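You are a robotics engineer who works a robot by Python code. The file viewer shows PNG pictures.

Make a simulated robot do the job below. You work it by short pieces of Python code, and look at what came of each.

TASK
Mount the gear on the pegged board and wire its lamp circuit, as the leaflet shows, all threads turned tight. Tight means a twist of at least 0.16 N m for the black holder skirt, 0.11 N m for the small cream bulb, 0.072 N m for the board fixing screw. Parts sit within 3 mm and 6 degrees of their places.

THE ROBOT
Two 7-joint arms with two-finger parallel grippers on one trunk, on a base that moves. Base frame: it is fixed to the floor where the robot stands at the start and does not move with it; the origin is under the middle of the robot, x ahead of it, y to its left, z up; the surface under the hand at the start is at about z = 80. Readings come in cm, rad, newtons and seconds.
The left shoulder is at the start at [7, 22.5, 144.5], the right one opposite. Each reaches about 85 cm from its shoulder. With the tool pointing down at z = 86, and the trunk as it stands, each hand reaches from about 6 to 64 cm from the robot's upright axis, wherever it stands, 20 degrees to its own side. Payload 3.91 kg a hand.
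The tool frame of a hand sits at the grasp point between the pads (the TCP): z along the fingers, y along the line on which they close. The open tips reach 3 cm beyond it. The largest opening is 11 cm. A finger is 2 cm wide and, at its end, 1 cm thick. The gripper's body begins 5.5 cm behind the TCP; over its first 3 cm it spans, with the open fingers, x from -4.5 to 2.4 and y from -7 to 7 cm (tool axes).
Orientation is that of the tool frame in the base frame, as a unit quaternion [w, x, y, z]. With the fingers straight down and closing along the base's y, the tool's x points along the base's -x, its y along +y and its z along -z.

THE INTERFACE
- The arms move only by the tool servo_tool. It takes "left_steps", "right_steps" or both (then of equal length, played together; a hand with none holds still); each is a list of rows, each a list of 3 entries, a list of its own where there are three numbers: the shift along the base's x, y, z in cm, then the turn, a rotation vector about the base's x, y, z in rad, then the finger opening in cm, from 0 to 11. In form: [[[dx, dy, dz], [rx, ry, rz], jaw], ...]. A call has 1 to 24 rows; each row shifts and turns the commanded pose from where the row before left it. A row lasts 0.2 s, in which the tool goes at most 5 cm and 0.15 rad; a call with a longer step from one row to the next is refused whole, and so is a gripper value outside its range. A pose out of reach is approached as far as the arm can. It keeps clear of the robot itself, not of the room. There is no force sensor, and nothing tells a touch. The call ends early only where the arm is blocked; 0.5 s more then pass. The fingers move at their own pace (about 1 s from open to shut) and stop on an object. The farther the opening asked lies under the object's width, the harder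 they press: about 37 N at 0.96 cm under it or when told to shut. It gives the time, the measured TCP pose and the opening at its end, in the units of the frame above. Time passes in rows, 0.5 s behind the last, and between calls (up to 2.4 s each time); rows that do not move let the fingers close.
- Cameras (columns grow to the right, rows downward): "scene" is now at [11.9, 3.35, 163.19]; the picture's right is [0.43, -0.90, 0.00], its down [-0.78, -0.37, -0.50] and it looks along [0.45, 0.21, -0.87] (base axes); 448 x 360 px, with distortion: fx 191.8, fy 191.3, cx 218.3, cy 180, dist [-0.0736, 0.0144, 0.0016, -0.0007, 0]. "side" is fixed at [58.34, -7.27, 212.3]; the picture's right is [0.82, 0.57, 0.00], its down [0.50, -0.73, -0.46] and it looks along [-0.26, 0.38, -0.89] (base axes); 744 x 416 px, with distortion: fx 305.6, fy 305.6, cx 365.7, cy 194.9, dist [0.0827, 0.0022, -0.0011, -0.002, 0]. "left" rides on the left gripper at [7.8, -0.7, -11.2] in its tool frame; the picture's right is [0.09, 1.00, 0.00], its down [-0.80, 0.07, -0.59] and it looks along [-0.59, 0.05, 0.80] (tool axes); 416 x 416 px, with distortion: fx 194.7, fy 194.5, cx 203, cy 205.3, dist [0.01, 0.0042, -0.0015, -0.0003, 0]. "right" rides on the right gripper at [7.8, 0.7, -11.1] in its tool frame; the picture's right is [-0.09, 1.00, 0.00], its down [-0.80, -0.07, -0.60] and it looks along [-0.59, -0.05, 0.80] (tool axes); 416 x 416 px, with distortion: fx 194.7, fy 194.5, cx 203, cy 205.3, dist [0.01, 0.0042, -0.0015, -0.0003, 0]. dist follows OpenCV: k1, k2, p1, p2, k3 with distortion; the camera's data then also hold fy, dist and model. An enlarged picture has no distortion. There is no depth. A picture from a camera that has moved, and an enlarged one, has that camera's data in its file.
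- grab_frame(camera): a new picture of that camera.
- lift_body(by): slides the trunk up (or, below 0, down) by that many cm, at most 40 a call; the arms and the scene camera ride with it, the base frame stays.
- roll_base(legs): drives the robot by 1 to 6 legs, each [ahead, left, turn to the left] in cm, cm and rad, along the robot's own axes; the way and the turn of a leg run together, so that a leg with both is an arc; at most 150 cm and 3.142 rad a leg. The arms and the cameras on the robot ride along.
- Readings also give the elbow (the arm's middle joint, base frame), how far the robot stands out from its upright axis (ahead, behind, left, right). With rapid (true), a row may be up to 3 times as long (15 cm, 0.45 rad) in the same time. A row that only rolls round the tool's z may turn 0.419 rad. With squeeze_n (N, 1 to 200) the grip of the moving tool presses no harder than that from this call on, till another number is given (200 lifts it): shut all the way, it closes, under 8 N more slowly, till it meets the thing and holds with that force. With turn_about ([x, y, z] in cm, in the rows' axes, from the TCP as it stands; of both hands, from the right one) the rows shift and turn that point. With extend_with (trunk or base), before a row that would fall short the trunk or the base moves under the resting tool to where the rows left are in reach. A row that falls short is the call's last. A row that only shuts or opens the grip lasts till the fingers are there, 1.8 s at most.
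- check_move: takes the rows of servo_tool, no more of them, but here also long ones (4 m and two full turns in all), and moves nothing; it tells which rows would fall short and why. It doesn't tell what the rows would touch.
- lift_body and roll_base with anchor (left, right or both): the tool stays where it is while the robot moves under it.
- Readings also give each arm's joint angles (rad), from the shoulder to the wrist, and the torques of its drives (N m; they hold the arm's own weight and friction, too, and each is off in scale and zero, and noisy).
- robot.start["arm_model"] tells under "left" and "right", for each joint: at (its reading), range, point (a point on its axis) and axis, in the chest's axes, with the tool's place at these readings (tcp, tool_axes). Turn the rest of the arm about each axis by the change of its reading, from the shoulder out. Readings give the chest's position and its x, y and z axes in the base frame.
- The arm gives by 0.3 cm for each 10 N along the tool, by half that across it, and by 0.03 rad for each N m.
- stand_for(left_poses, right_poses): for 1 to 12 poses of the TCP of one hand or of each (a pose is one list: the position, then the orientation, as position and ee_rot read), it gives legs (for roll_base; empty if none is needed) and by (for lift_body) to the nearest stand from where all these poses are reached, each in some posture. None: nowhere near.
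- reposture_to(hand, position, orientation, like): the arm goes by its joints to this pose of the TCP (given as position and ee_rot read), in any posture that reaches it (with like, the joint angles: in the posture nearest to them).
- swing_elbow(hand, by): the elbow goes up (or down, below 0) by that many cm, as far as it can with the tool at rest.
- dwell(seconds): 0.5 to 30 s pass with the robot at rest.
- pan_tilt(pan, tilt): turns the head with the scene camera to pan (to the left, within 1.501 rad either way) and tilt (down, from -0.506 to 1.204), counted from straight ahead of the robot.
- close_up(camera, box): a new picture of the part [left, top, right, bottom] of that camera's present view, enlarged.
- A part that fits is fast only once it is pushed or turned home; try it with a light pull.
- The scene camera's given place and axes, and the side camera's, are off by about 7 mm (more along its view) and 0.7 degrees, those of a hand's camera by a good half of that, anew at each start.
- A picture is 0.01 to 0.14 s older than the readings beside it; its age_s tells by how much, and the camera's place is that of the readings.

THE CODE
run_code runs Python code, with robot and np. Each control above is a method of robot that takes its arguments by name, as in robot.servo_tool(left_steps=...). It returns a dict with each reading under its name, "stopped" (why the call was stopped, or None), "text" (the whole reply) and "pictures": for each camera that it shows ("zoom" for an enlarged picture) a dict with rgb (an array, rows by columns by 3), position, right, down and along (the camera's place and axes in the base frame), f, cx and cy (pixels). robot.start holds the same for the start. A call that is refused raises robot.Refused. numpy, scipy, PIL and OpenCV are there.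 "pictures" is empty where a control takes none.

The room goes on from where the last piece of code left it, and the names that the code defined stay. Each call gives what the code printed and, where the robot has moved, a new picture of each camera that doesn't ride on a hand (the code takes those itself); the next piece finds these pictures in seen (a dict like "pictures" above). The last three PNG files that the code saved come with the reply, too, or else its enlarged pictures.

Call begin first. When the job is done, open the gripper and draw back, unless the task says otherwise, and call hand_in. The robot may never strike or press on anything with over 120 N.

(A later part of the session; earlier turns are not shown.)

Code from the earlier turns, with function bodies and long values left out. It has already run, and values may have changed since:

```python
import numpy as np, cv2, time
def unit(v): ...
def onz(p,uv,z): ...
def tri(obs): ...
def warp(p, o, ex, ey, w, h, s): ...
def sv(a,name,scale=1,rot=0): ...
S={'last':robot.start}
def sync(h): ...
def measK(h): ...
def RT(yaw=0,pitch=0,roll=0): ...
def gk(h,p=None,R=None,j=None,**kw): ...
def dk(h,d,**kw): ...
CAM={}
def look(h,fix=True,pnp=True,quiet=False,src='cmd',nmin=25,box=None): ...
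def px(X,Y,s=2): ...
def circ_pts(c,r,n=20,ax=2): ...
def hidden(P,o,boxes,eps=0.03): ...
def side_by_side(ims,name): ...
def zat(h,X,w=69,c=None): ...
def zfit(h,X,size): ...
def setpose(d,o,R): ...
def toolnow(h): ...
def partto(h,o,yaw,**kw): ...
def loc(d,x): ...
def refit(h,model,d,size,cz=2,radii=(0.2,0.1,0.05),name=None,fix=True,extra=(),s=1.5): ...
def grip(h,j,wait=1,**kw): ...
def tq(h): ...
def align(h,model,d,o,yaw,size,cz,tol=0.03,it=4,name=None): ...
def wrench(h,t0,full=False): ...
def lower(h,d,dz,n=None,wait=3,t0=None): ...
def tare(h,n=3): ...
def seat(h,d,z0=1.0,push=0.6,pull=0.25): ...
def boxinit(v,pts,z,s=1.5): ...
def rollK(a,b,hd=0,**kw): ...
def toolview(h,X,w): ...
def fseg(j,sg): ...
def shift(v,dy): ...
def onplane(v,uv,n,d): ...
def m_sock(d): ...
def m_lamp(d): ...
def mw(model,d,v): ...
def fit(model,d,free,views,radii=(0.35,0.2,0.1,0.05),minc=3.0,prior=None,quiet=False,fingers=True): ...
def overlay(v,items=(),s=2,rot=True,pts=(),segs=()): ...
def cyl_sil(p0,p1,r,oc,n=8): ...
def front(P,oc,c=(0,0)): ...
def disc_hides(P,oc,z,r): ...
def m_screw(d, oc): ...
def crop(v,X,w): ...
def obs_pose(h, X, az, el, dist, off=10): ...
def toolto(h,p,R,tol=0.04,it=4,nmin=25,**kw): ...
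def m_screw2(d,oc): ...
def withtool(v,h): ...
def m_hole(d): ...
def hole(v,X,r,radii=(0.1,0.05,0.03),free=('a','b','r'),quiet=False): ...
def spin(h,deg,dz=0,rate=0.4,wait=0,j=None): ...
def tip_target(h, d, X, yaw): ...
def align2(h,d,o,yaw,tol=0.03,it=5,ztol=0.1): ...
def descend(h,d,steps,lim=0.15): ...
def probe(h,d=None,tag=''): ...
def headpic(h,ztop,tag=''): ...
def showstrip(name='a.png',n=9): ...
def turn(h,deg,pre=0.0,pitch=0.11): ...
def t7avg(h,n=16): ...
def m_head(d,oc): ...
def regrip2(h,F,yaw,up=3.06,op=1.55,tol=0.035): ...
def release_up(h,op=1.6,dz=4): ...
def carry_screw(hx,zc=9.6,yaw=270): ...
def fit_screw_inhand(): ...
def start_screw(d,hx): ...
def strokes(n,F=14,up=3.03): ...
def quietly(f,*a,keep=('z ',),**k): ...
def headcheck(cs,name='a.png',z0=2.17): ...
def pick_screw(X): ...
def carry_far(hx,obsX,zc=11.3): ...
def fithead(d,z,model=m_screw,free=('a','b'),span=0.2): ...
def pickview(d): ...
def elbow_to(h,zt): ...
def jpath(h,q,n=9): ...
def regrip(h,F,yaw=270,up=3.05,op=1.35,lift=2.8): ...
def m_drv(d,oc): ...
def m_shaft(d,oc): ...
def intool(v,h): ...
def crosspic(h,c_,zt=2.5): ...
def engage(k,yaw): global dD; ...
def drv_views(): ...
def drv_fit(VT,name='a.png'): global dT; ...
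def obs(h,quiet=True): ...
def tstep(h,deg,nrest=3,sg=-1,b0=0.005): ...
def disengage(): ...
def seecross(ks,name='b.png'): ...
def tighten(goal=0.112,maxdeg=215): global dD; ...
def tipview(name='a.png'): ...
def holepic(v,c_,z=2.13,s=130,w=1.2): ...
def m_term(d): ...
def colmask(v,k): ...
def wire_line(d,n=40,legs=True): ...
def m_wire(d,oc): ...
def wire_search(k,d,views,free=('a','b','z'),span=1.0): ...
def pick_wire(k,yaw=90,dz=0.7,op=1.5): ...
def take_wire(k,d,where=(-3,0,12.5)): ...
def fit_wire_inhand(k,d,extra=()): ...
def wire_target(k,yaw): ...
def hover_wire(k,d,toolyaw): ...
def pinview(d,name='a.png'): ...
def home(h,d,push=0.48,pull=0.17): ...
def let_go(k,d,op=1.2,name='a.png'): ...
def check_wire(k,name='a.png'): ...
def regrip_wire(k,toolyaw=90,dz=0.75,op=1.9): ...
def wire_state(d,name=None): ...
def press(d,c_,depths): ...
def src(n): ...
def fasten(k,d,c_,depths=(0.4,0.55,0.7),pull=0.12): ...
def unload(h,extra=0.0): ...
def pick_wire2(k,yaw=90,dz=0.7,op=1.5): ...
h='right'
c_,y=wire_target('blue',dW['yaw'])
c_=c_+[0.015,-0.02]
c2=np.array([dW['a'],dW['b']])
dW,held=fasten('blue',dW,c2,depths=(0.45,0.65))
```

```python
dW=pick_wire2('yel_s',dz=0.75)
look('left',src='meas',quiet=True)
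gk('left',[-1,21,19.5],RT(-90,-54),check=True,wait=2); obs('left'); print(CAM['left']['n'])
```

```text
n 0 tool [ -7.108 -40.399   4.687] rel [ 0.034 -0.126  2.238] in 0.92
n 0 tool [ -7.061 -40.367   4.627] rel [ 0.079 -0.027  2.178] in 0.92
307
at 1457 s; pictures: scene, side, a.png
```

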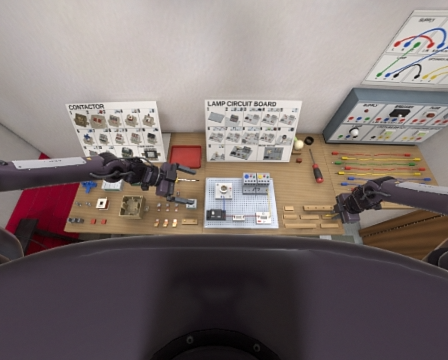

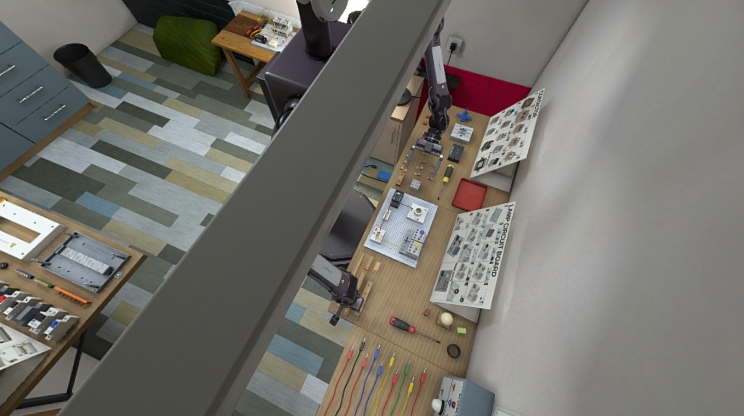

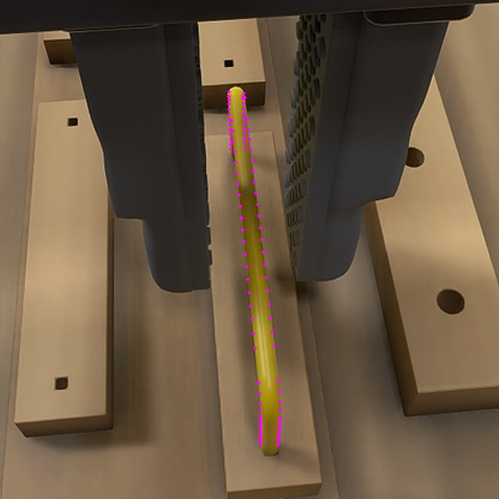

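```python
dW=take_wire('yel_s',dW,where=(-3,0,12.5))
```

```text
right jaw 0.21
fit {'a': -3.205, 'b': 0.093, 'z': 10.249, 'pitch': -0.078, 'roll': -2.52} n 156/160 med 0.007 in 0.85
rel [ 0.101 -0.01   2.176]
at 1466 s; pictures: scene, side, a.png
```

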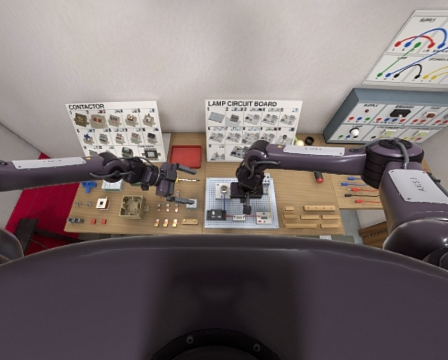

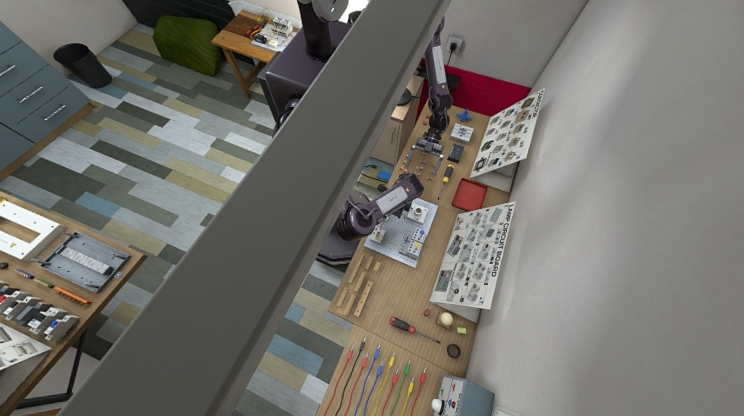

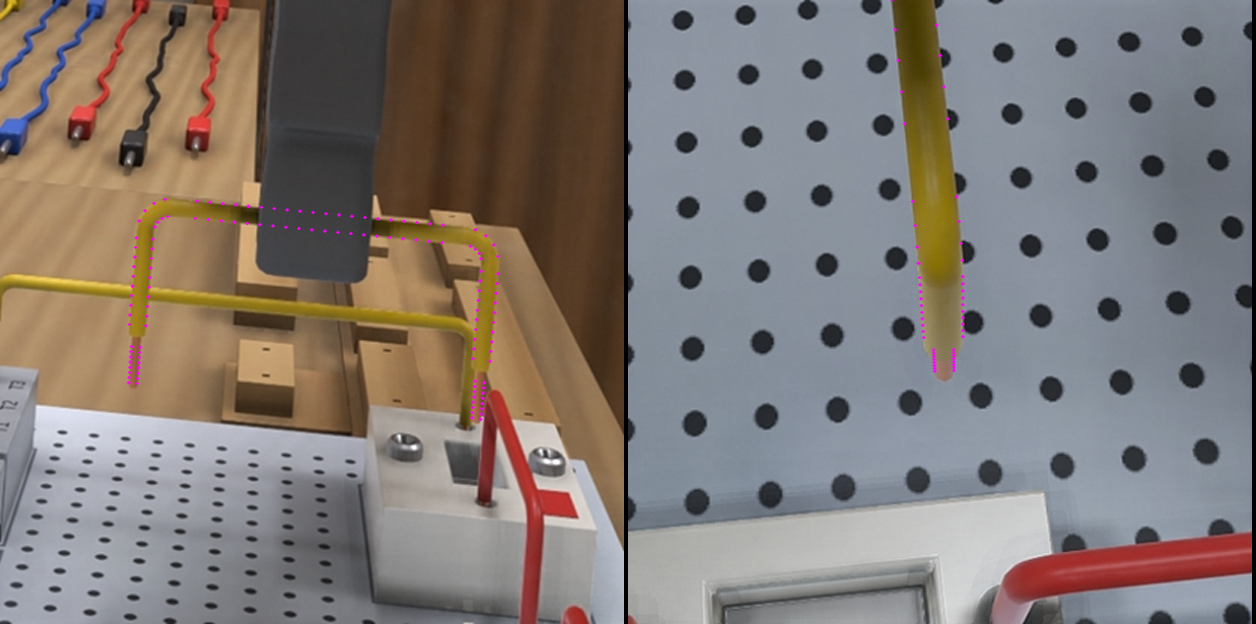

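```python
dk('right',[0,0,1])
dW=hover_wire('yel_s',dW,90)
```

```text
err [-0.011  0.01   0.074] [0.23 0.03 0.06] n 232 tries 1
at 1472 s; pictures: scene, side, a.png
```

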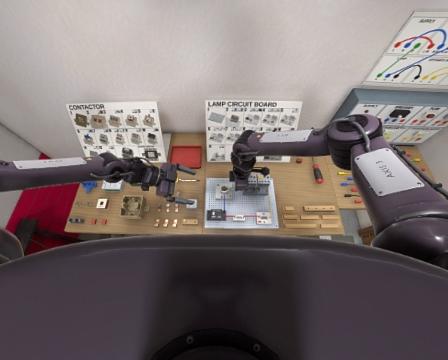

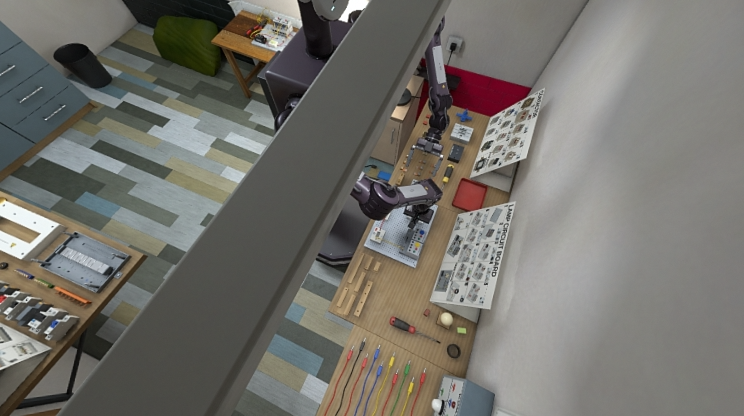

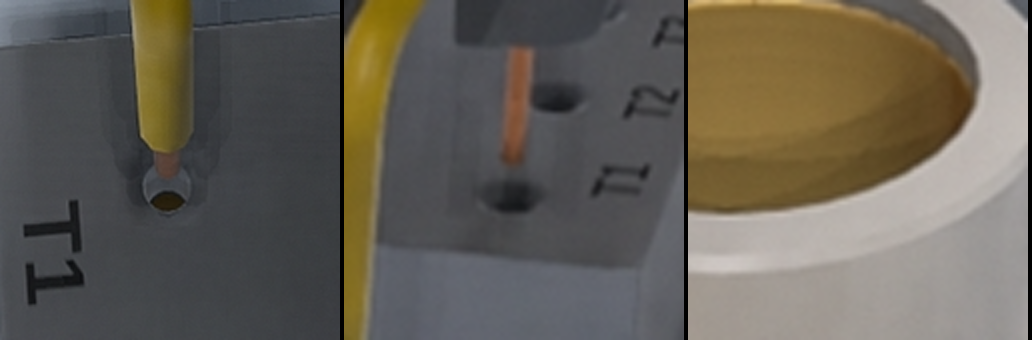

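```python
tare('right',2)
dW=descend('right',dW,[0.3,0.2,0.25,0.25,0.2,0.15,0.15,0.1,0.1],lim=0.2)
if dW['z']<4.86:
    c2=np.array([dW['a'],dW['b']])
    dW,held=fasten('yel_s',dW,c2,depths=(0.45,0.65))
    if held:
        unload('right',0.25); unload('right',0.0)
        dchk=let_go('yel_s',dW,op=1.2)
```

```text
part [4.472 1.254 5.725] [90.61  0.05  0.06] tool-cmd [-0.01   0.076 -0.029] n 233 F [-1.2 -0.9  2.9]
part [4.43  1.253 5.646] [90.54 -0.1  -0.04] tool-cmd [-0.056  0.07   0.093] n 237 F [2.5 0.9 1.8]
part [4.437 1.226 5.278] [90.56  0.07 -0.01] tool-cmd [-0.048  0.049 -0.026] n 231 F [ 3.2  1.4 -0.6]
part [4.4   1.223 5.057] [90.61  0.04  0.09] tool-cmd [-0.081  0.045  0.003] n 230 F [-1.2 -1.4  1.9]
part [4.413 1.223 4.873] [90.61  0.05  0.07] tool-cmd [-0.069  0.045  0.019] n 226 F [ 0.5 -0.  -0.1]
part [4.501 1.147 4.784] [90.55  0.06  0.04] tool-cmd [ 0.018 -0.031  0.08 ] n 226 F [ 2.3 -1.9  1.6]
part [4.511 1.147 4.777] [90.55  0.1  -0.04] tool-cmd [ 0.025 -0.029  0.223] n 224 F [-1.7 -4.2  9.6]
resistance
part [4.513 1.15  4.773] [90.55  0.12 -0.02] tool-cmd [ 0.028 -0.025  0.446] F [-0.2 -2.3 12.5]
part [4.511 1.149 4.771] [90.53  0.13 -0.13] tool-cmd [ 0.022 -0.026  0.648] F [ 0.1 -3.  16.9]
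   seen bar [4.507 1.006 4.771] roll 0.29 in 0.70
part [4.509 1.147 4.773] [90.55  0.1  -0.13] tool-cmd [ 0.019 -0.029  0.294] n 220 F [ 0.6 -3.4 11.8]
part [4.506 1.143 4.776] [90.56  0.06 -0.14] tool-cmd [ 0.016 -0.035  0.003] n 222 F [ 2.1 -2.4  1.9]
part [4.508 1.144 4.776] [90.56  0.07 -0.08] tool-cmd [ 0.02  -0.033 -0.037] n 224 F [ 0.4 -3.1  1.8]
part [4.508 1.142 4.778] [90.57  0.07 -0.06] tool-cmd [ 0.022 -0.034 -0.075] n 223 F [ 1.1 -2.9  1.1]
part [4.508 1.142 4.779] [90.57  0.06 -0.04] tool-cmd [ 0.022 -0.036 -0.114] n 224 F [ 1.8 -2.2 -1.2]
rise 0.003 over -0.114 held True
   seen bar [4.505 0.965 4.779] roll 0.58 in 0.67
yel_s {'a': 4.5, 'b': 1.07, 'z': 4.78, 'yaw': 90.45, 'pitch': 0.04, 'roll': 0.0, 'in': 0.77} nominal [4.493 1.169] 90.35 tips [4.475 4.421 1.137] [ 4.528 -2.279  1.142]
at 1487 s; pictures: scene, side, a.png
```

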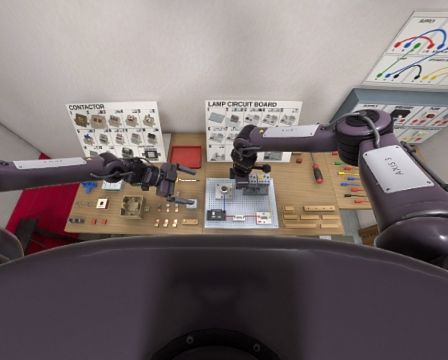

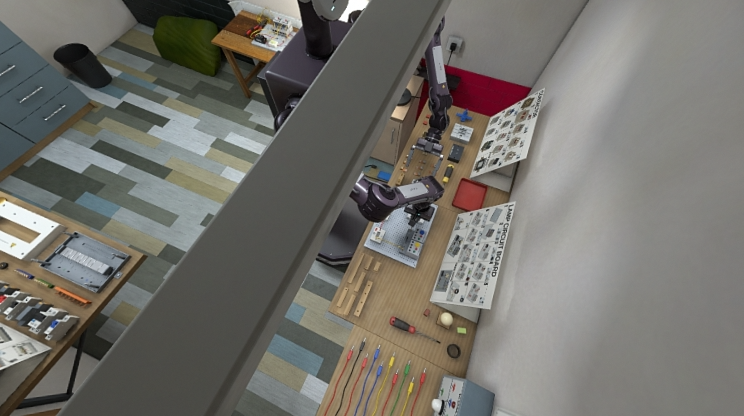

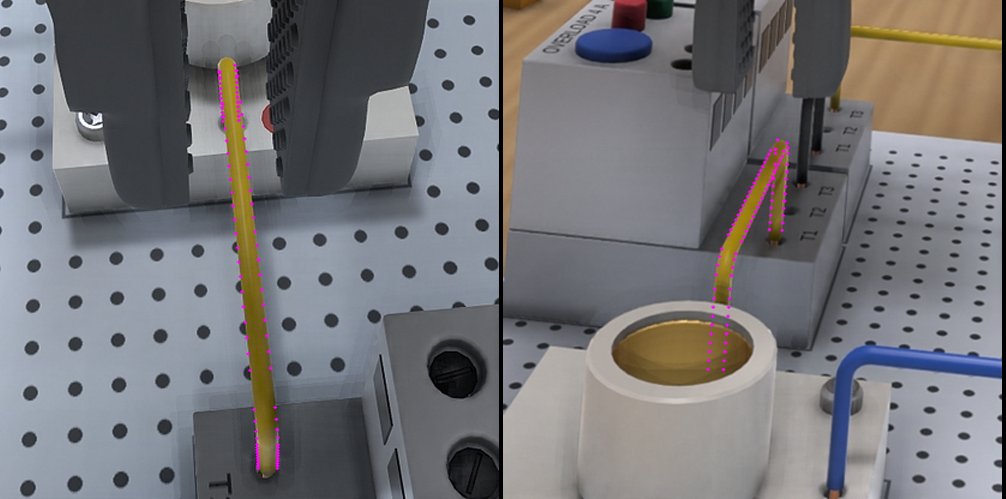

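```python
h='right'
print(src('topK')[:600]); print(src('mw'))
dk(h,[0,0,4])
V={}
for nm,b in (('fuse',1.2),('sw',-9.48)):
    gk(h,[-0.3,b+0.7,12.5],0,9,check=True,wait=3); c=look(h,src='meas'); print(c['position'])
    V[nm]=zat(h,np.array([-7.98,b,2.13]))
side_by_side([holepic(V['fuse'],[-7.99,1.2],s=130,w=4.4),holepic(V['sw'],[-7.97,-9.48],s=130,w=4.4)],'a.png')
```

```text
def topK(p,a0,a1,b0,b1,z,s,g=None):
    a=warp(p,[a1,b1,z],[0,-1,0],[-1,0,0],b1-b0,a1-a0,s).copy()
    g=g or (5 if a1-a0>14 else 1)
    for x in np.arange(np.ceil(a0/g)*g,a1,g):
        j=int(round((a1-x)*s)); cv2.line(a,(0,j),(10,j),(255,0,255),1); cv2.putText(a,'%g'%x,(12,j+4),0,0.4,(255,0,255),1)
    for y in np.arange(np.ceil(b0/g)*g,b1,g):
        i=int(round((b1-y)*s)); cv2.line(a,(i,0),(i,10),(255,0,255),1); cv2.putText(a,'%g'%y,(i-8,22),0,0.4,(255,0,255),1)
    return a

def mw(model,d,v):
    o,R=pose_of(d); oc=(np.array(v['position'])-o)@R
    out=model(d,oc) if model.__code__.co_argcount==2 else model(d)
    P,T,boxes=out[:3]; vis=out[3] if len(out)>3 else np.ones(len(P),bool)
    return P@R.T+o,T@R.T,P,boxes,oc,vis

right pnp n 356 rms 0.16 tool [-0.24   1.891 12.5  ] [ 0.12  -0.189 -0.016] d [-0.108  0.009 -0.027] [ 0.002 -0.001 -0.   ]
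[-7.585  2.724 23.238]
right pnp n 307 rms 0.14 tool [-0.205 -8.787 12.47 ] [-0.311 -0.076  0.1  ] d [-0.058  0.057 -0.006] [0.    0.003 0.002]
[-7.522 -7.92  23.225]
at 1492 s; pictures: scene, side, a.png
```

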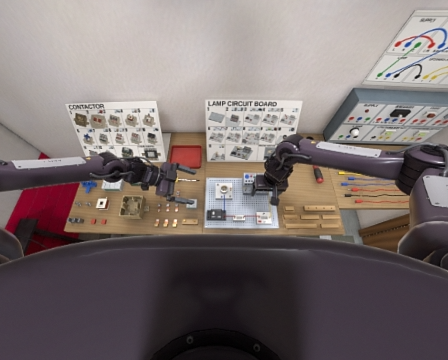

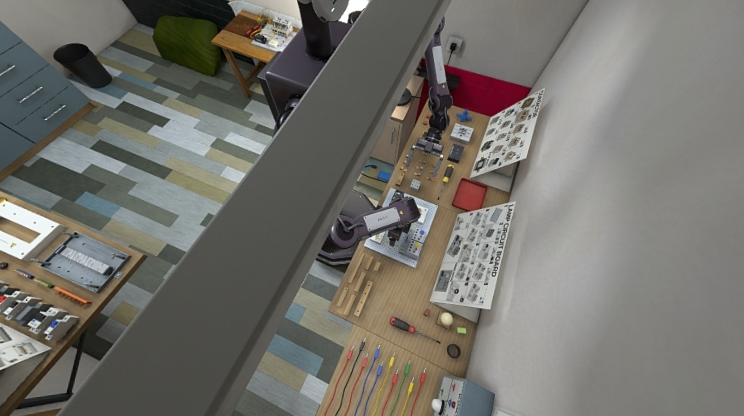

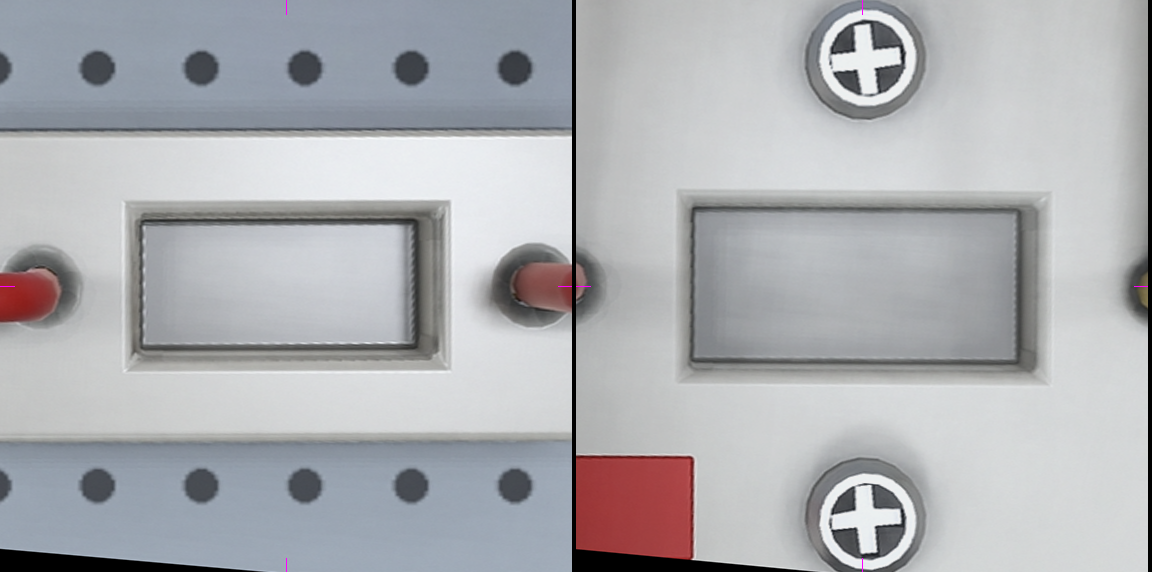

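```python
SL={'fuse':dict(a=-7.99,b=1.19,yaw=90.0),'sw':dict(a=-7.98,b=-9.50,yaw=89.7)}
gk('right',[-4,-10,24],0,check=True)
look('left',src='meas',quiet=True)
gk('left',[-10,27,26],RT(-90,-40),check=True,wait=1)
print(S['last'].get('left_elbow'),S['last'].get('right_elbow'))
print(S['last']['text'] if 'text' in S['last'] else '')
rollK(-24,-14)
print(measK('right')[0],measK('left')[0])
c=look('right',src='meas'); sv(overlay(c,[],2),'a.png')
```

```text
[2.1, 100.15, 142.73] [33.48, 7.49, 139.38]
t: 1495.0
left_position: [26.36, 70.0, 107.34]
left_ee_rot: [0.265, 0.601, 0.722, -0.218]
left_grip_width: 10.97
left_joint angles: [1.518, 1.401, -2.154, 2.192, -0.607, 0.195, 0.641]
left_joint torques: [5.65, 0.9, 6.79, 2.48, 0.77, 0.53, 0.03]
left_elbow: [2.1, 100.15, 142.73]
right_position: [39.25, 34.86, 105.36]
right_ee_rot: [-0.002, -0.096, 0.995, 0.001]
right_grip_width: 9.02
right_joint angles: [1.323, 0.911, -1.723, 2.026, -1.319, -0.286, 2.665]
right_joint torques: [12.46, 0.76, 6.07, 1.55, -0.02, -0.2, 0.03]
right_elbow: [33.48, 7.49, 139.38]
left joints allow a turn about the tool's z of: [3.665, -2.269]
trunk travel left (down, up): [-94.0, 0.0]
robot x, y, heading: [-1.3, 46.77, 0.188]
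stands out: [45.4, 26.5, 59.0, 51.8]
chest position: [-0.69, 46.59, 144.25]
chest axes: [[0.9811, 0.1935, -0.0037], [-0.1935, 0.9811, -0.0004], [0.0035, 0.0011, 1.0]]
head pan, tilt: [0.002, 1.1]
base K [-23.549 -14.245] 0.69
[ 13.653 -33.151  23.937] [ 7.434  3.772 25.927]
right no pnp
at 1499 s; pictures: scene, side, a.png
```

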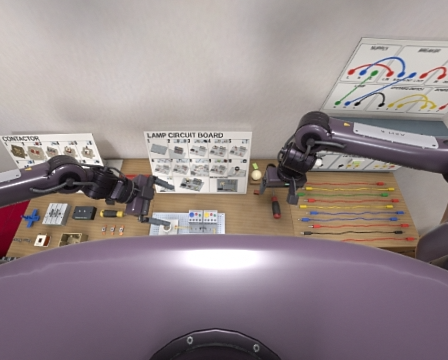

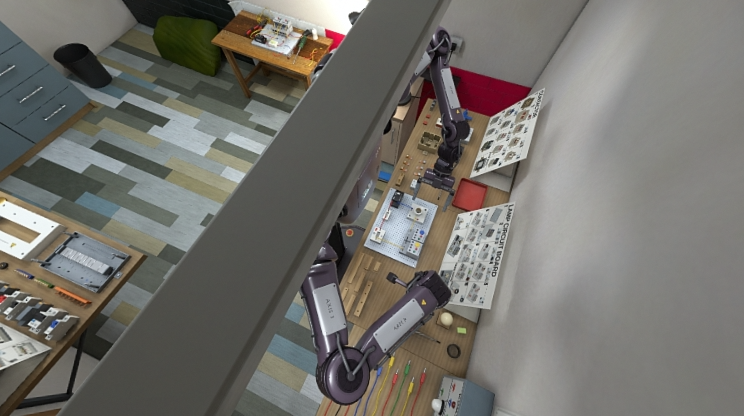

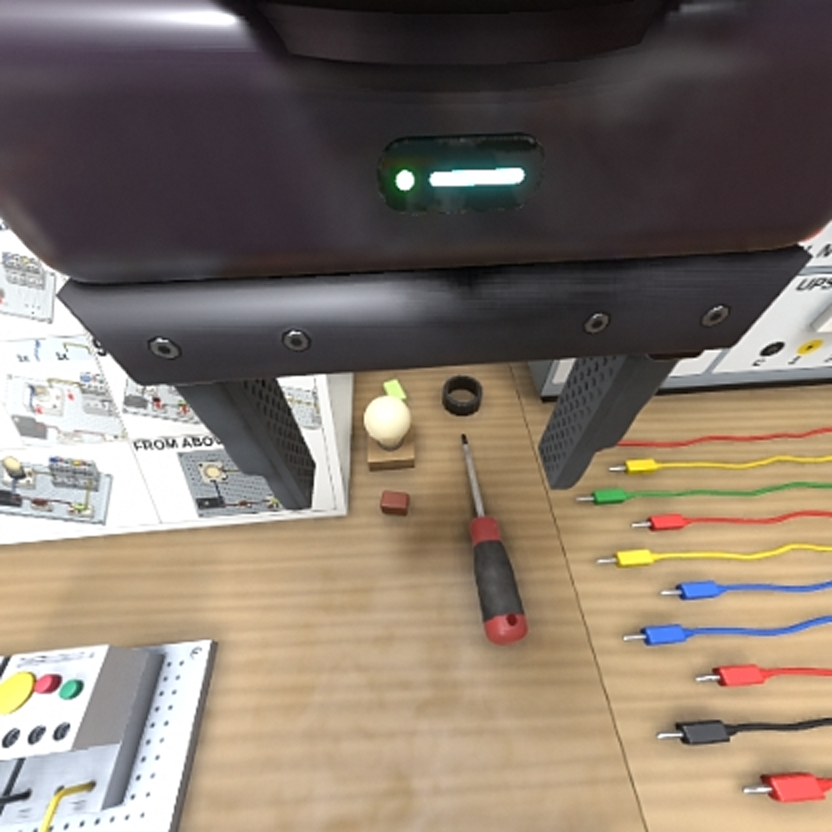

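```python
h='right'
PARTS={'car':[20.3,-30.3,0],'bulb':[28.5,-30,3],'rock':[37,-30.5,0],'skirt':[36.5,-38.8,0]}
VV={k:[] for k in PARTS}
def shots(tag,keys=PARTS):
    look(h,src='meas',quiet=True); ims=[]
    for k in keys:
        z=zfit(h,np.array(PARTS[k],float),{'bulb':12}.get(k,7)); VV[k].append(z); ims.append(overlay(z,[],1))
    print(tag,toolnow(h)[0],CAM[h]['position'],CAM[h]['n'])
    return ims
gk(h,[18,-37,15],0,11,check=True,wait=3); i1=shots('A'); f1=overlay(CAM[h],[],1.5)
gk(h,[27,-37.5,18],0,11,check=True,wait=3); i2=shots('B'); f2=overlay(CAM[h],[],1.5)
side_by_side(i1,'a.png'); side_by_side(i2,'b.png'); side_by_side([f1,f2],'c.png')
```

```text
A [ 17.973 -37.088  15.107] [ 10.684 -36.276  25.884] 0
B [ 27.178 -37.556  18.117] [ 19.865 -36.764  28.88 ] 0
at 1501 s; pictures: scene, side, a.png, b.png, c.png
```

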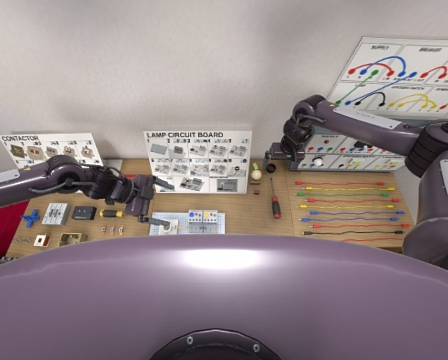

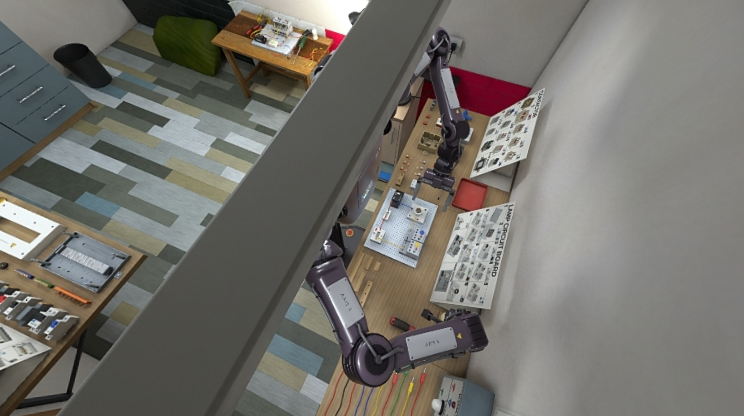

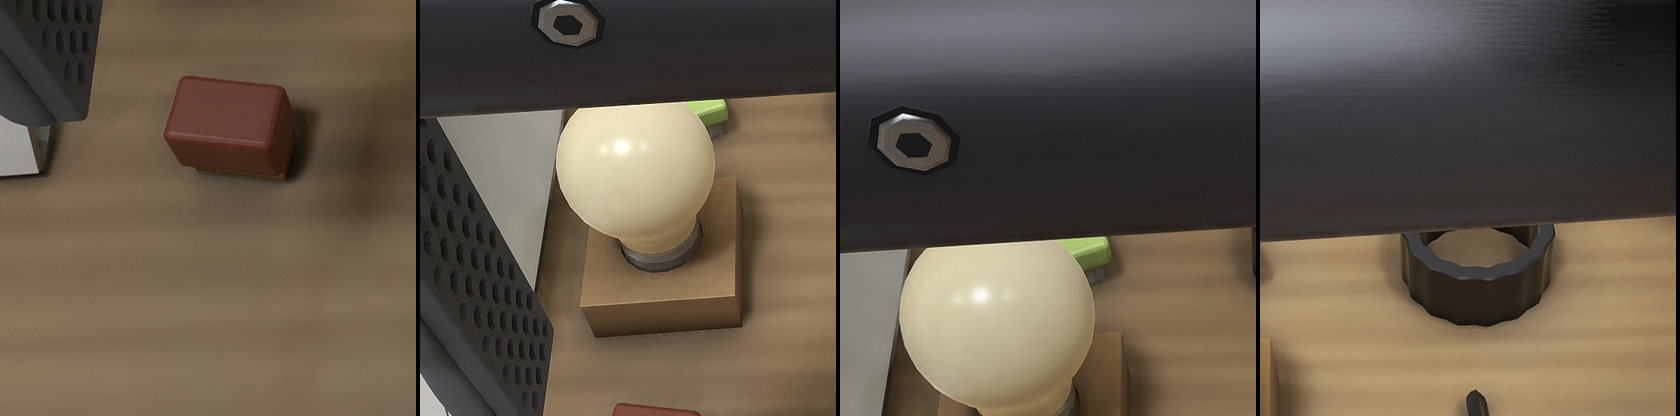

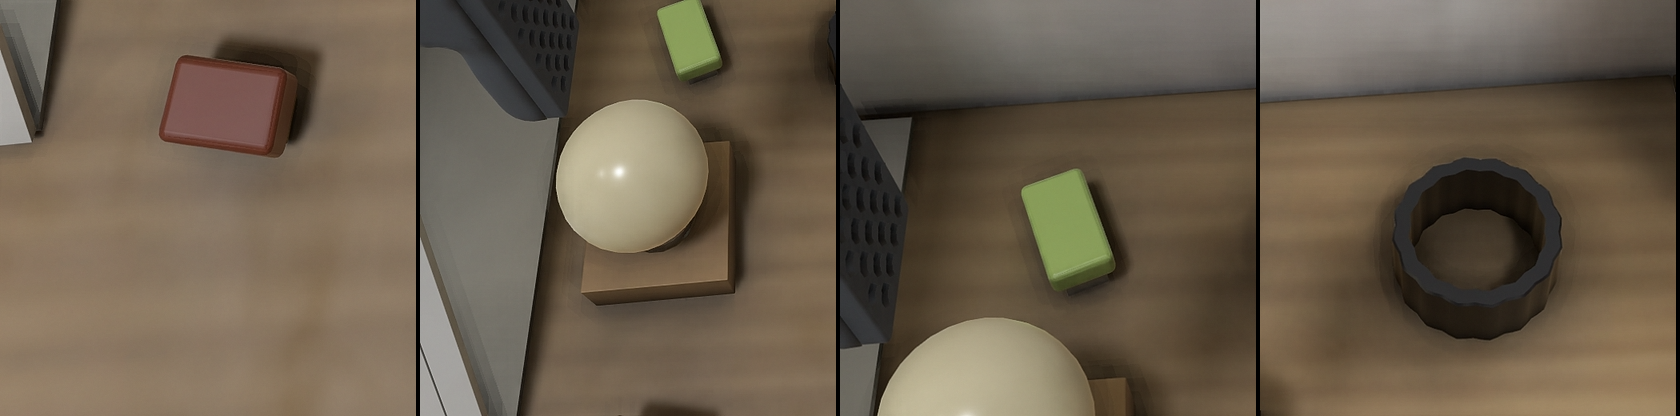

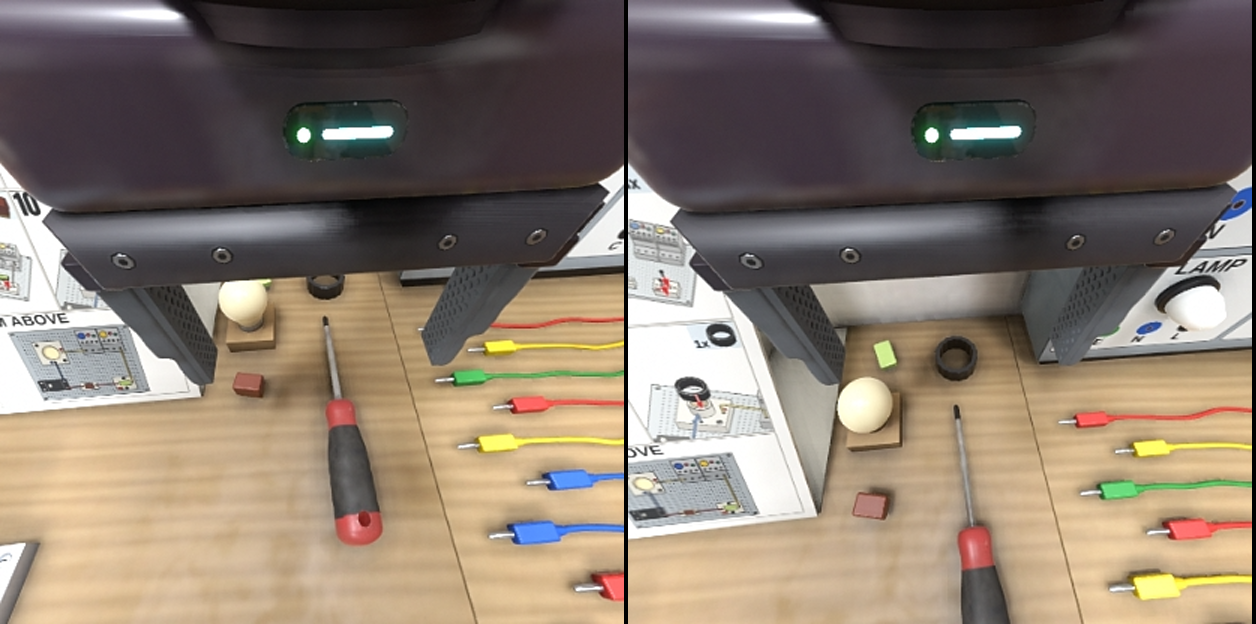

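```python
cB=CAM['right']
ZTAB=-1.41
for nm,(X,Y) in dict(stand_front=(820-628,512),stand_back=(846-628,327),wall_r=(1020-628,314),panel_fl=(1038-628,362),panel_fr=(1240-628,352)).items():
    print(nm,onz(cB,px(X,Y,1.5),ZTAB))
z=VV['rock'][1]
for X,Y in [(840-840,113),(1250-840,89),(912-840,120),(880-840,410)]: print(onz(z,px(X,Y,1),ZTAB))
z=VV['skirt'][1]
for X,Y in [(2,102),(400,76)]: print(onz(z,px(X,Y,1),ZTAB))
# carrier top corners from two views
zA,zB=VV['car']
for (p,q) in [((181,76),(179,55)),((290,85),(289,66)),((277,146),(273,156)),((163,135),(158,140))]:
    print(tri([(zA,px(*p,1)),(zB,px(*q,1))]))
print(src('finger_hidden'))
print(robot.start.keys()); print(robot.start['arm_model']['right'])
```

```text
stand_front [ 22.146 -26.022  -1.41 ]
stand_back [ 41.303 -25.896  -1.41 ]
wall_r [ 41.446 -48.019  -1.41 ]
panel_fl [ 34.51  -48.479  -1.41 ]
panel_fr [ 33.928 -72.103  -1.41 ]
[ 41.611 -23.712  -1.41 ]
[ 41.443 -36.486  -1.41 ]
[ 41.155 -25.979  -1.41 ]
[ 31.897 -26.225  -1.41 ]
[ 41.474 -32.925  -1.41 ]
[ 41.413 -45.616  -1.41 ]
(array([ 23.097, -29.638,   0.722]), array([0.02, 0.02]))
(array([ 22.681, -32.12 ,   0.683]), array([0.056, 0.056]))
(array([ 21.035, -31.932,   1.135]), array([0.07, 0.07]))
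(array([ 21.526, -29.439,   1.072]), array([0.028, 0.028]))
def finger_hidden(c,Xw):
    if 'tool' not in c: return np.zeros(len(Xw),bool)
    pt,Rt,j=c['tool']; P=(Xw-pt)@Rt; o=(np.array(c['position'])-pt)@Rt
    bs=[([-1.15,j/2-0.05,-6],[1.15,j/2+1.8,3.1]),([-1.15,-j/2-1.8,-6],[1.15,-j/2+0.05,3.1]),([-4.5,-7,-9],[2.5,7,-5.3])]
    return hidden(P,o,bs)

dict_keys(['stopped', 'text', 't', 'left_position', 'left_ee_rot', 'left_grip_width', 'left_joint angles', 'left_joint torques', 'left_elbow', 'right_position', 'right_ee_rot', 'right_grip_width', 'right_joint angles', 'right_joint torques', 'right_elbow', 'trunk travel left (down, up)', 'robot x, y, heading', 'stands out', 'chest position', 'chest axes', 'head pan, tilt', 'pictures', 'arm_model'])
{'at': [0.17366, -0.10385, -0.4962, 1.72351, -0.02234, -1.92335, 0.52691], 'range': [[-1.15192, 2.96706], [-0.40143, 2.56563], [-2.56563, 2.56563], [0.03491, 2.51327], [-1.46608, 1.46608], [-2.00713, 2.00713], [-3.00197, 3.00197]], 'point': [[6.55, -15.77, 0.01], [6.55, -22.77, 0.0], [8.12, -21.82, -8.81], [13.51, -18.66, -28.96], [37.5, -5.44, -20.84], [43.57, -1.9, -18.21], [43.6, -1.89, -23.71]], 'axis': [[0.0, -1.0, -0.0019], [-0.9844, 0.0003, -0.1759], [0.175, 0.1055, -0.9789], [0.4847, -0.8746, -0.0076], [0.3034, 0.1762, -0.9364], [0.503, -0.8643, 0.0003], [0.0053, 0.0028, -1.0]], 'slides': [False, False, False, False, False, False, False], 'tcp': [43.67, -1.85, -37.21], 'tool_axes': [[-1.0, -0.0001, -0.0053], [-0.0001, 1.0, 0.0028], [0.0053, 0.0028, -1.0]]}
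at 1501 s; pictures: none, as the robot has not moved
```

```python
h='right'
gk(h,[25,-38.5,16],RT(40,-20),11,check=True,wait=3); i3=shots('C'); 
gk(h,[12,-35,8],RT(10,-40),11,check=True,wait=3); i4=shots('D',['car','bulb','skirt'])
side_by_side(i3,'a.png'); side_by_side(i4,'b.png')
gk(h,[10,-35,14],0,2,check=True)
gk(h,[8,-22,14],0,2,check=True,wait=2)
gk('left',[8,10,22],RT(-90,-80),check=True,wait=3)
G={}
for yw in (0,90):
    gk(h,None,yw,wait=3); look(h,src='meas',quiet=True,fix=False); c=look('left',src='meas',quiet=True); pt,Rt=toolnow(h)
    G[yw]=(zfit('left',pt+[0,0,11],34),pt,Rt); print(c['position'],c['n'],pt)
def sidepic(v,pt,s=18):
    im=warp(v,[pt[0]+14,pt[1],pt[2]+28],[-1,0,0],[0,0,-1],28,33,s).copy()
    for x in range(-14,15,2):
        i=int((14-x)*s); cv2.line(im,(i,0),(i,8),(255,0,255),1); cv2.putText(im,str(x),(i-8,20),0,0.35,(255,0,255),1)
    for z in range(-4,28,2):
        j=int((28-z)*s); cv2.line(im,(0,j),(8,j),(255,0,255),1); cv2.putText(im,str(z),(10,j+4),0,0.35,(255,0,255),1)
    return im
side_by_side([sidepic(*G[0][:2]),sidepic(*G[90][:2])],'c.png')
```

```text
C [ 25.038 -38.422  16.057] [ 16.405 -44.501  23.702] 0
D [ 12.069 -34.947   7.937] [ -0.411 -36.309  11.448] 0
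[ 7.371 21.671 16.513] 0 [  8.004 -21.841  14.037]
[ 7.36  21.663 16.513] 0 [  8.01  -21.827  14.026]
at 1515 s; pictures: scene, side, a.png, b.png, c.png
```

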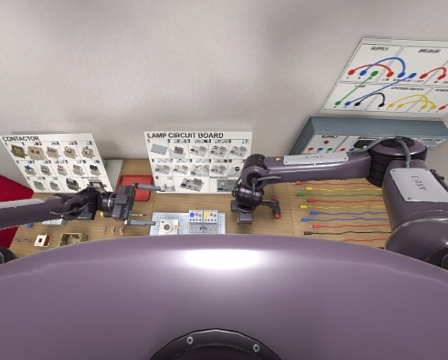

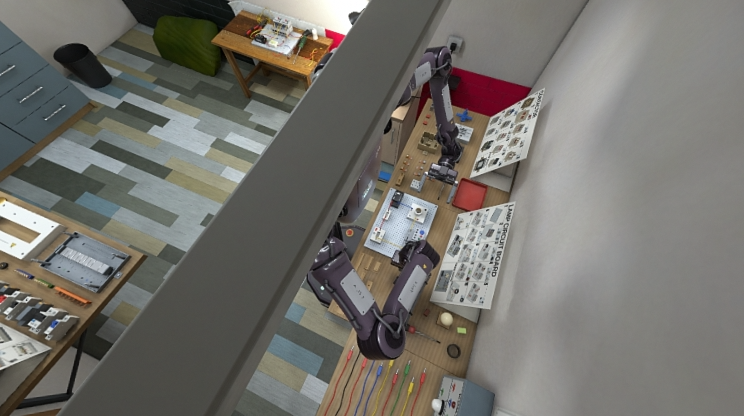

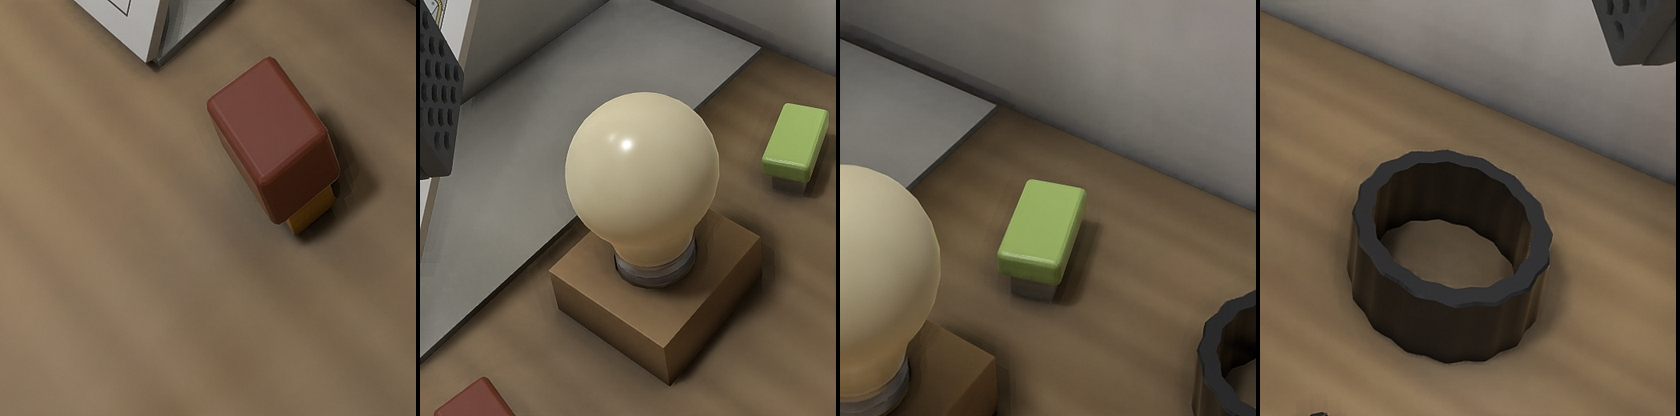

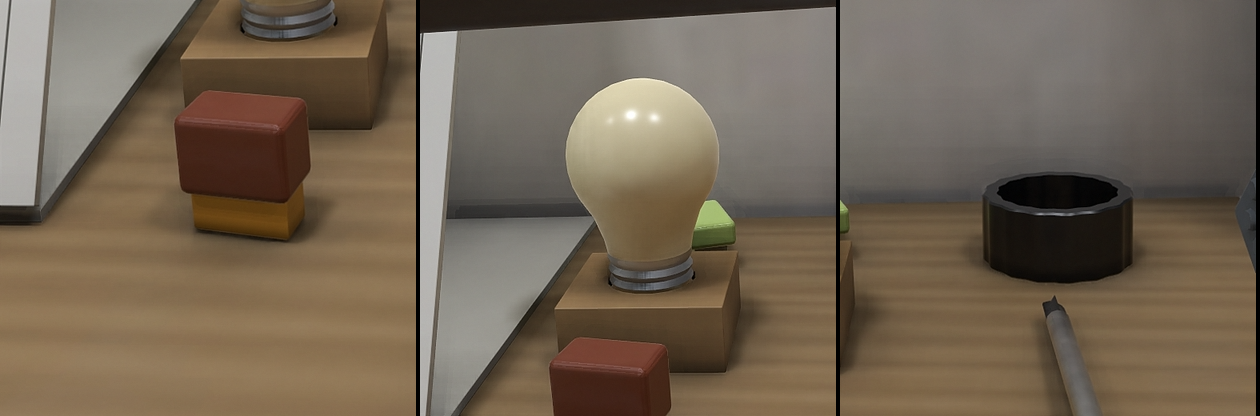

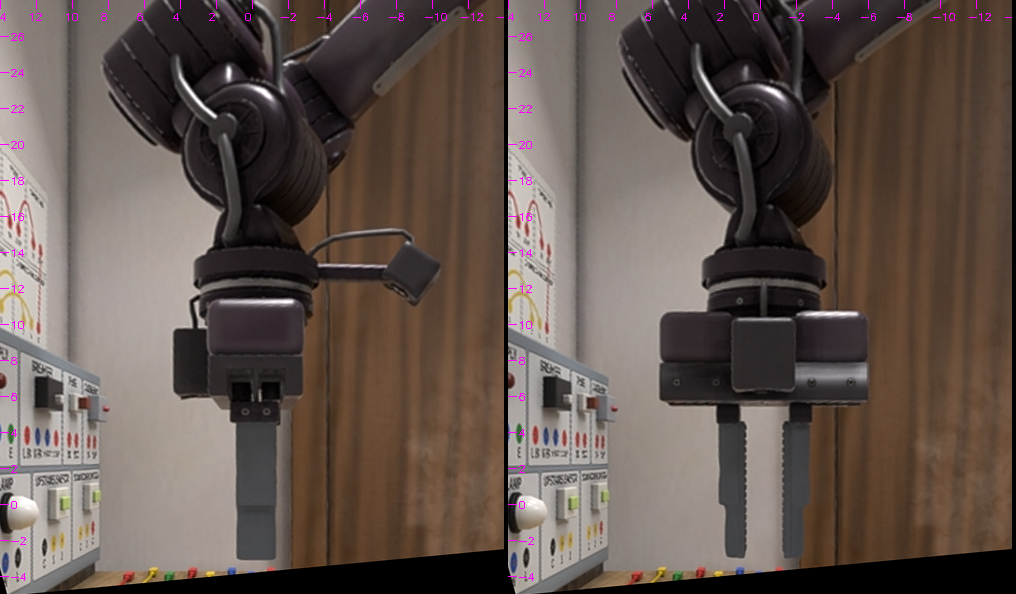

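```python
lib10=r'''
def rbox_sil(lo,hi,rr,oc,n=10):
    lo=np.array(lo,float)+rr; hi=np.array(hi,float)-rr; Ps=[];Ts=[];Vs=[]
    for ax in range(3):
        o=[i for i in range(3) if i!=ax]
        for s0 in (0,1):
            for s1 in (0,1):
                p0=lo.copy(); p0[o[0]]=(lo,hi)[s0][o[0]]; p0[o[1]]=(lo,hi)[s1][o[1]]; p1=p0.copy(); p1[ax]=hi[ax]
                P,T=cyl_sil(p0,p1,rr,oc,n); N=P-p0
                Vs.append((N[:,o[0]]*(2*s0-1)>=0)&(N[:,o[1]]*(2*s1-1)>=0)); Ps.append(P); Ts.append(T)
    return np.concatenate(Ps),np.concatenate(Ts),np.concatenate(Vs)
def m_plug(d,oc):
    L,W,hb,Lf,Wf,hf=[d[k] for k in ('L','W','hb','Lf','Wf','hf')]; rr=d['rr']; rf=d['rf']
    P1,T1,V1=rbox_sil([-L/2,-W/2,hf],[L/2,W/2,hf+hb],rr,oc); P2,T2,V2=rbox_sil([-Lf/2,-Wf/2,0],[Lf/2,Wf/2,hf+0.3],rf,oc)
    V2&=P2[:,2]<hf-0.05; k=0.32*rr
    b1=([-L/2+k,-W/2+k,hf+k],[L/2-k,W/2-k,hf+hb-k]); 
    V2&=~hidden(P2,oc,[b1])
    return np.r_[P1,P2],np.r_[T1,T2],[],np.r_[V1,V2]
def sph_sil(c,r,oc,n=40):
    w=oc-c; D=np.linalg.norm(w); w=w/D; u=unit(np.cross(w,[0.01,0.02,1])); v=np.cross(w,u); t=np.linspace(0,2*np.pi,n,endpoint=False)[:,None]
    k=r/D; return c+r*k*w+r*np.sqrt(1-k*k)*(u*np.cos(t)+v*np.sin(t)),-u*np.sin(t)+v*np.cos(t)
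def m_ball(d,oc):
    P,T=sph_sil(np.zeros(3),d['r'],oc,60); return P,T,[],P[:,2]>-0.45*d['r']
def m_ring(d,oc):
    P1,T1=circ_pts([0,0,d['h']],d['ro'],48); P2,T2=circ_pts([0,0,d['h']],d['ri'],48); P3,T3=circ_pts([0,0,0],d['ro'],48); P4,T4=cyl_sil([0,0,0],[0,0,d['h']],d['ro'],oc,10)
    return np.r_[P1,P2,P3,P4],np.r_[T1,T2,T3,T4],[],np.r_[~front(P1,oc),~front(P2,oc)|(oc[2]>0),front(P3,oc),np.ones(len(P4),bool)]
'''
open('/workdir/lib10.py','w').write(lib10); exec(lib10)
dC=dict(a=22.0,b=-30.8,z=-1.41,yaw=81,pitch=0,roll=0,L=2.6,W=1.8,hb=1.8,Lf=2.2,Wf=1.0,hf=1.2,rr=0.2,rf=0.08)
dC=fit(m_plug,dC,['a','b','yaw'],VV['car'],radii=(0.6,0.4,0.2))
dC=fit(m_plug,dC,['a','b','yaw','L','W','hb','hf','Lf','Wf'],VV['car'],radii=(0.3,0.2,0.1,0.05),prior={'Lf':(2.2,0.1),'Wf':(1.0,0.1)})
side_by_side([overlay(v,[(m_plug,dC)],1) for v in VV['car']],'a.png')
zB,zC=VV['rock'][1:3]
print(tri([(zB,px(1066-840,222,1)),(zC,px(1043-840,220,1))]))
X=tri([(zB,px(1066-840,222,1)),(zC,px(1043-840,220,1))])[0]
dR=dict(a=X[0],b=X[1],z=-1.41,yaw=12,pitch=0,roll=0,L=3.0,W=1.8,hb=0.9,Lf=2.55,Wf=1.15,hf=1.2,rr=0.2,rf=0.08)
dR=fit(m_plug,dR,['a','b','yaw'],[zB,zC],radii=(0.5,0.3,0.2))
dR=fit(m_plug,dR,['a','b','yaw','L','W','hb','hf','Lf','Wf'],[zB,zC],radii=(0.3,0.2,0.1,0.05),prior={'Lf':(2.55,0.05),'Wf':(1.15,0.05),'hf':(dC['hf'],0.1)})
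vb=VV['bulb']; X,r_=tri([(vb[1],px(632-420,176,1)),(vb[2],px(642-420,168,1)),(vb[3],px(642-420,153,1))]); print(X,r_)
dB=dict(a=X[0],b=X[1],z=X[2],yaw=0,r=2.3); dB=fit(m_ball,dB,['a','b','z','r'],vb,radii=(0.4,0.2,0.1))
vs=VV['skirt']; X,r_=tri([(vs[1],px(1478-1260,232,1)),(vs[2],px(1452-1260,227,1)),(vs[3],px(1058-840,194,1))]); print(X,r_)
dS=dict(a=X[0],b=X[1],z=-1.41,yaw=0,ro=2.4,ri=1.9,h=X[2]+1.41); dS=fit(m_ring,dS,['a','b','ro','ri','h'],vs[1:],radii=(0.3,0.2,0.1))
side_by_side([overlay(v,[(m_plug,dR)],1) for v in (zB,zC)]+[overlay(vb[3],[(m_ball,dB)],1)],'b.png')
side_by_side([overlay(v,[(m_ring,dS)],1) for v in vs[1:]],'c.png')
```

```text
fit {'a': 21.886, 'b': -30.788, 'yaw': 72.41} n 274/334 med 0.082 in 0.20
fit {'a': 21.89, 'b': -30.788, 'yaw': 78.658, 'L': 2.455, 'W': 1.576, 'hb': 1.78, 'hf': 1.045, 'Lf': 2.2, 'Wf': 0.991} n 224/339 med 0.007 in 0.59
(array([ 35.961, -31.249,   0.58 ]), array([0.046, 0.046]))
fit {'a': 35.98, 'b': -31.229, 'yaw': 19.333} n 152/171 med 0.030 in 0.44
fit {'a': 36.027, 'b': -31.245, 'yaw': 18.458, 'L': 2.919, 'W': 1.788, 'hb': 1.349, 'hf': 0.907, 'Lf': 2.567, 'Wf': 1.17} n 119/160 med 0.006 in 0.69
[ 28.962 -30.519   4.462] [0.02  0.053 0.043]
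fit {'a': 29.079, 'b': -30.543, 'z': 4.36, 'r': 2.241} n 136/165 med 0.005 in 0.64
[ 35.121 -39.061   0.703] [0.023 0.027 0.02 ]
fit {'a': 35.211, 'b': -39.025, 'ro': 2.268, 'ri': 1.839, 'h': 2.191} n 334/348 med 0.024 in 0.58
at 1515 s; pictures: a.png, b.png, c.png
```

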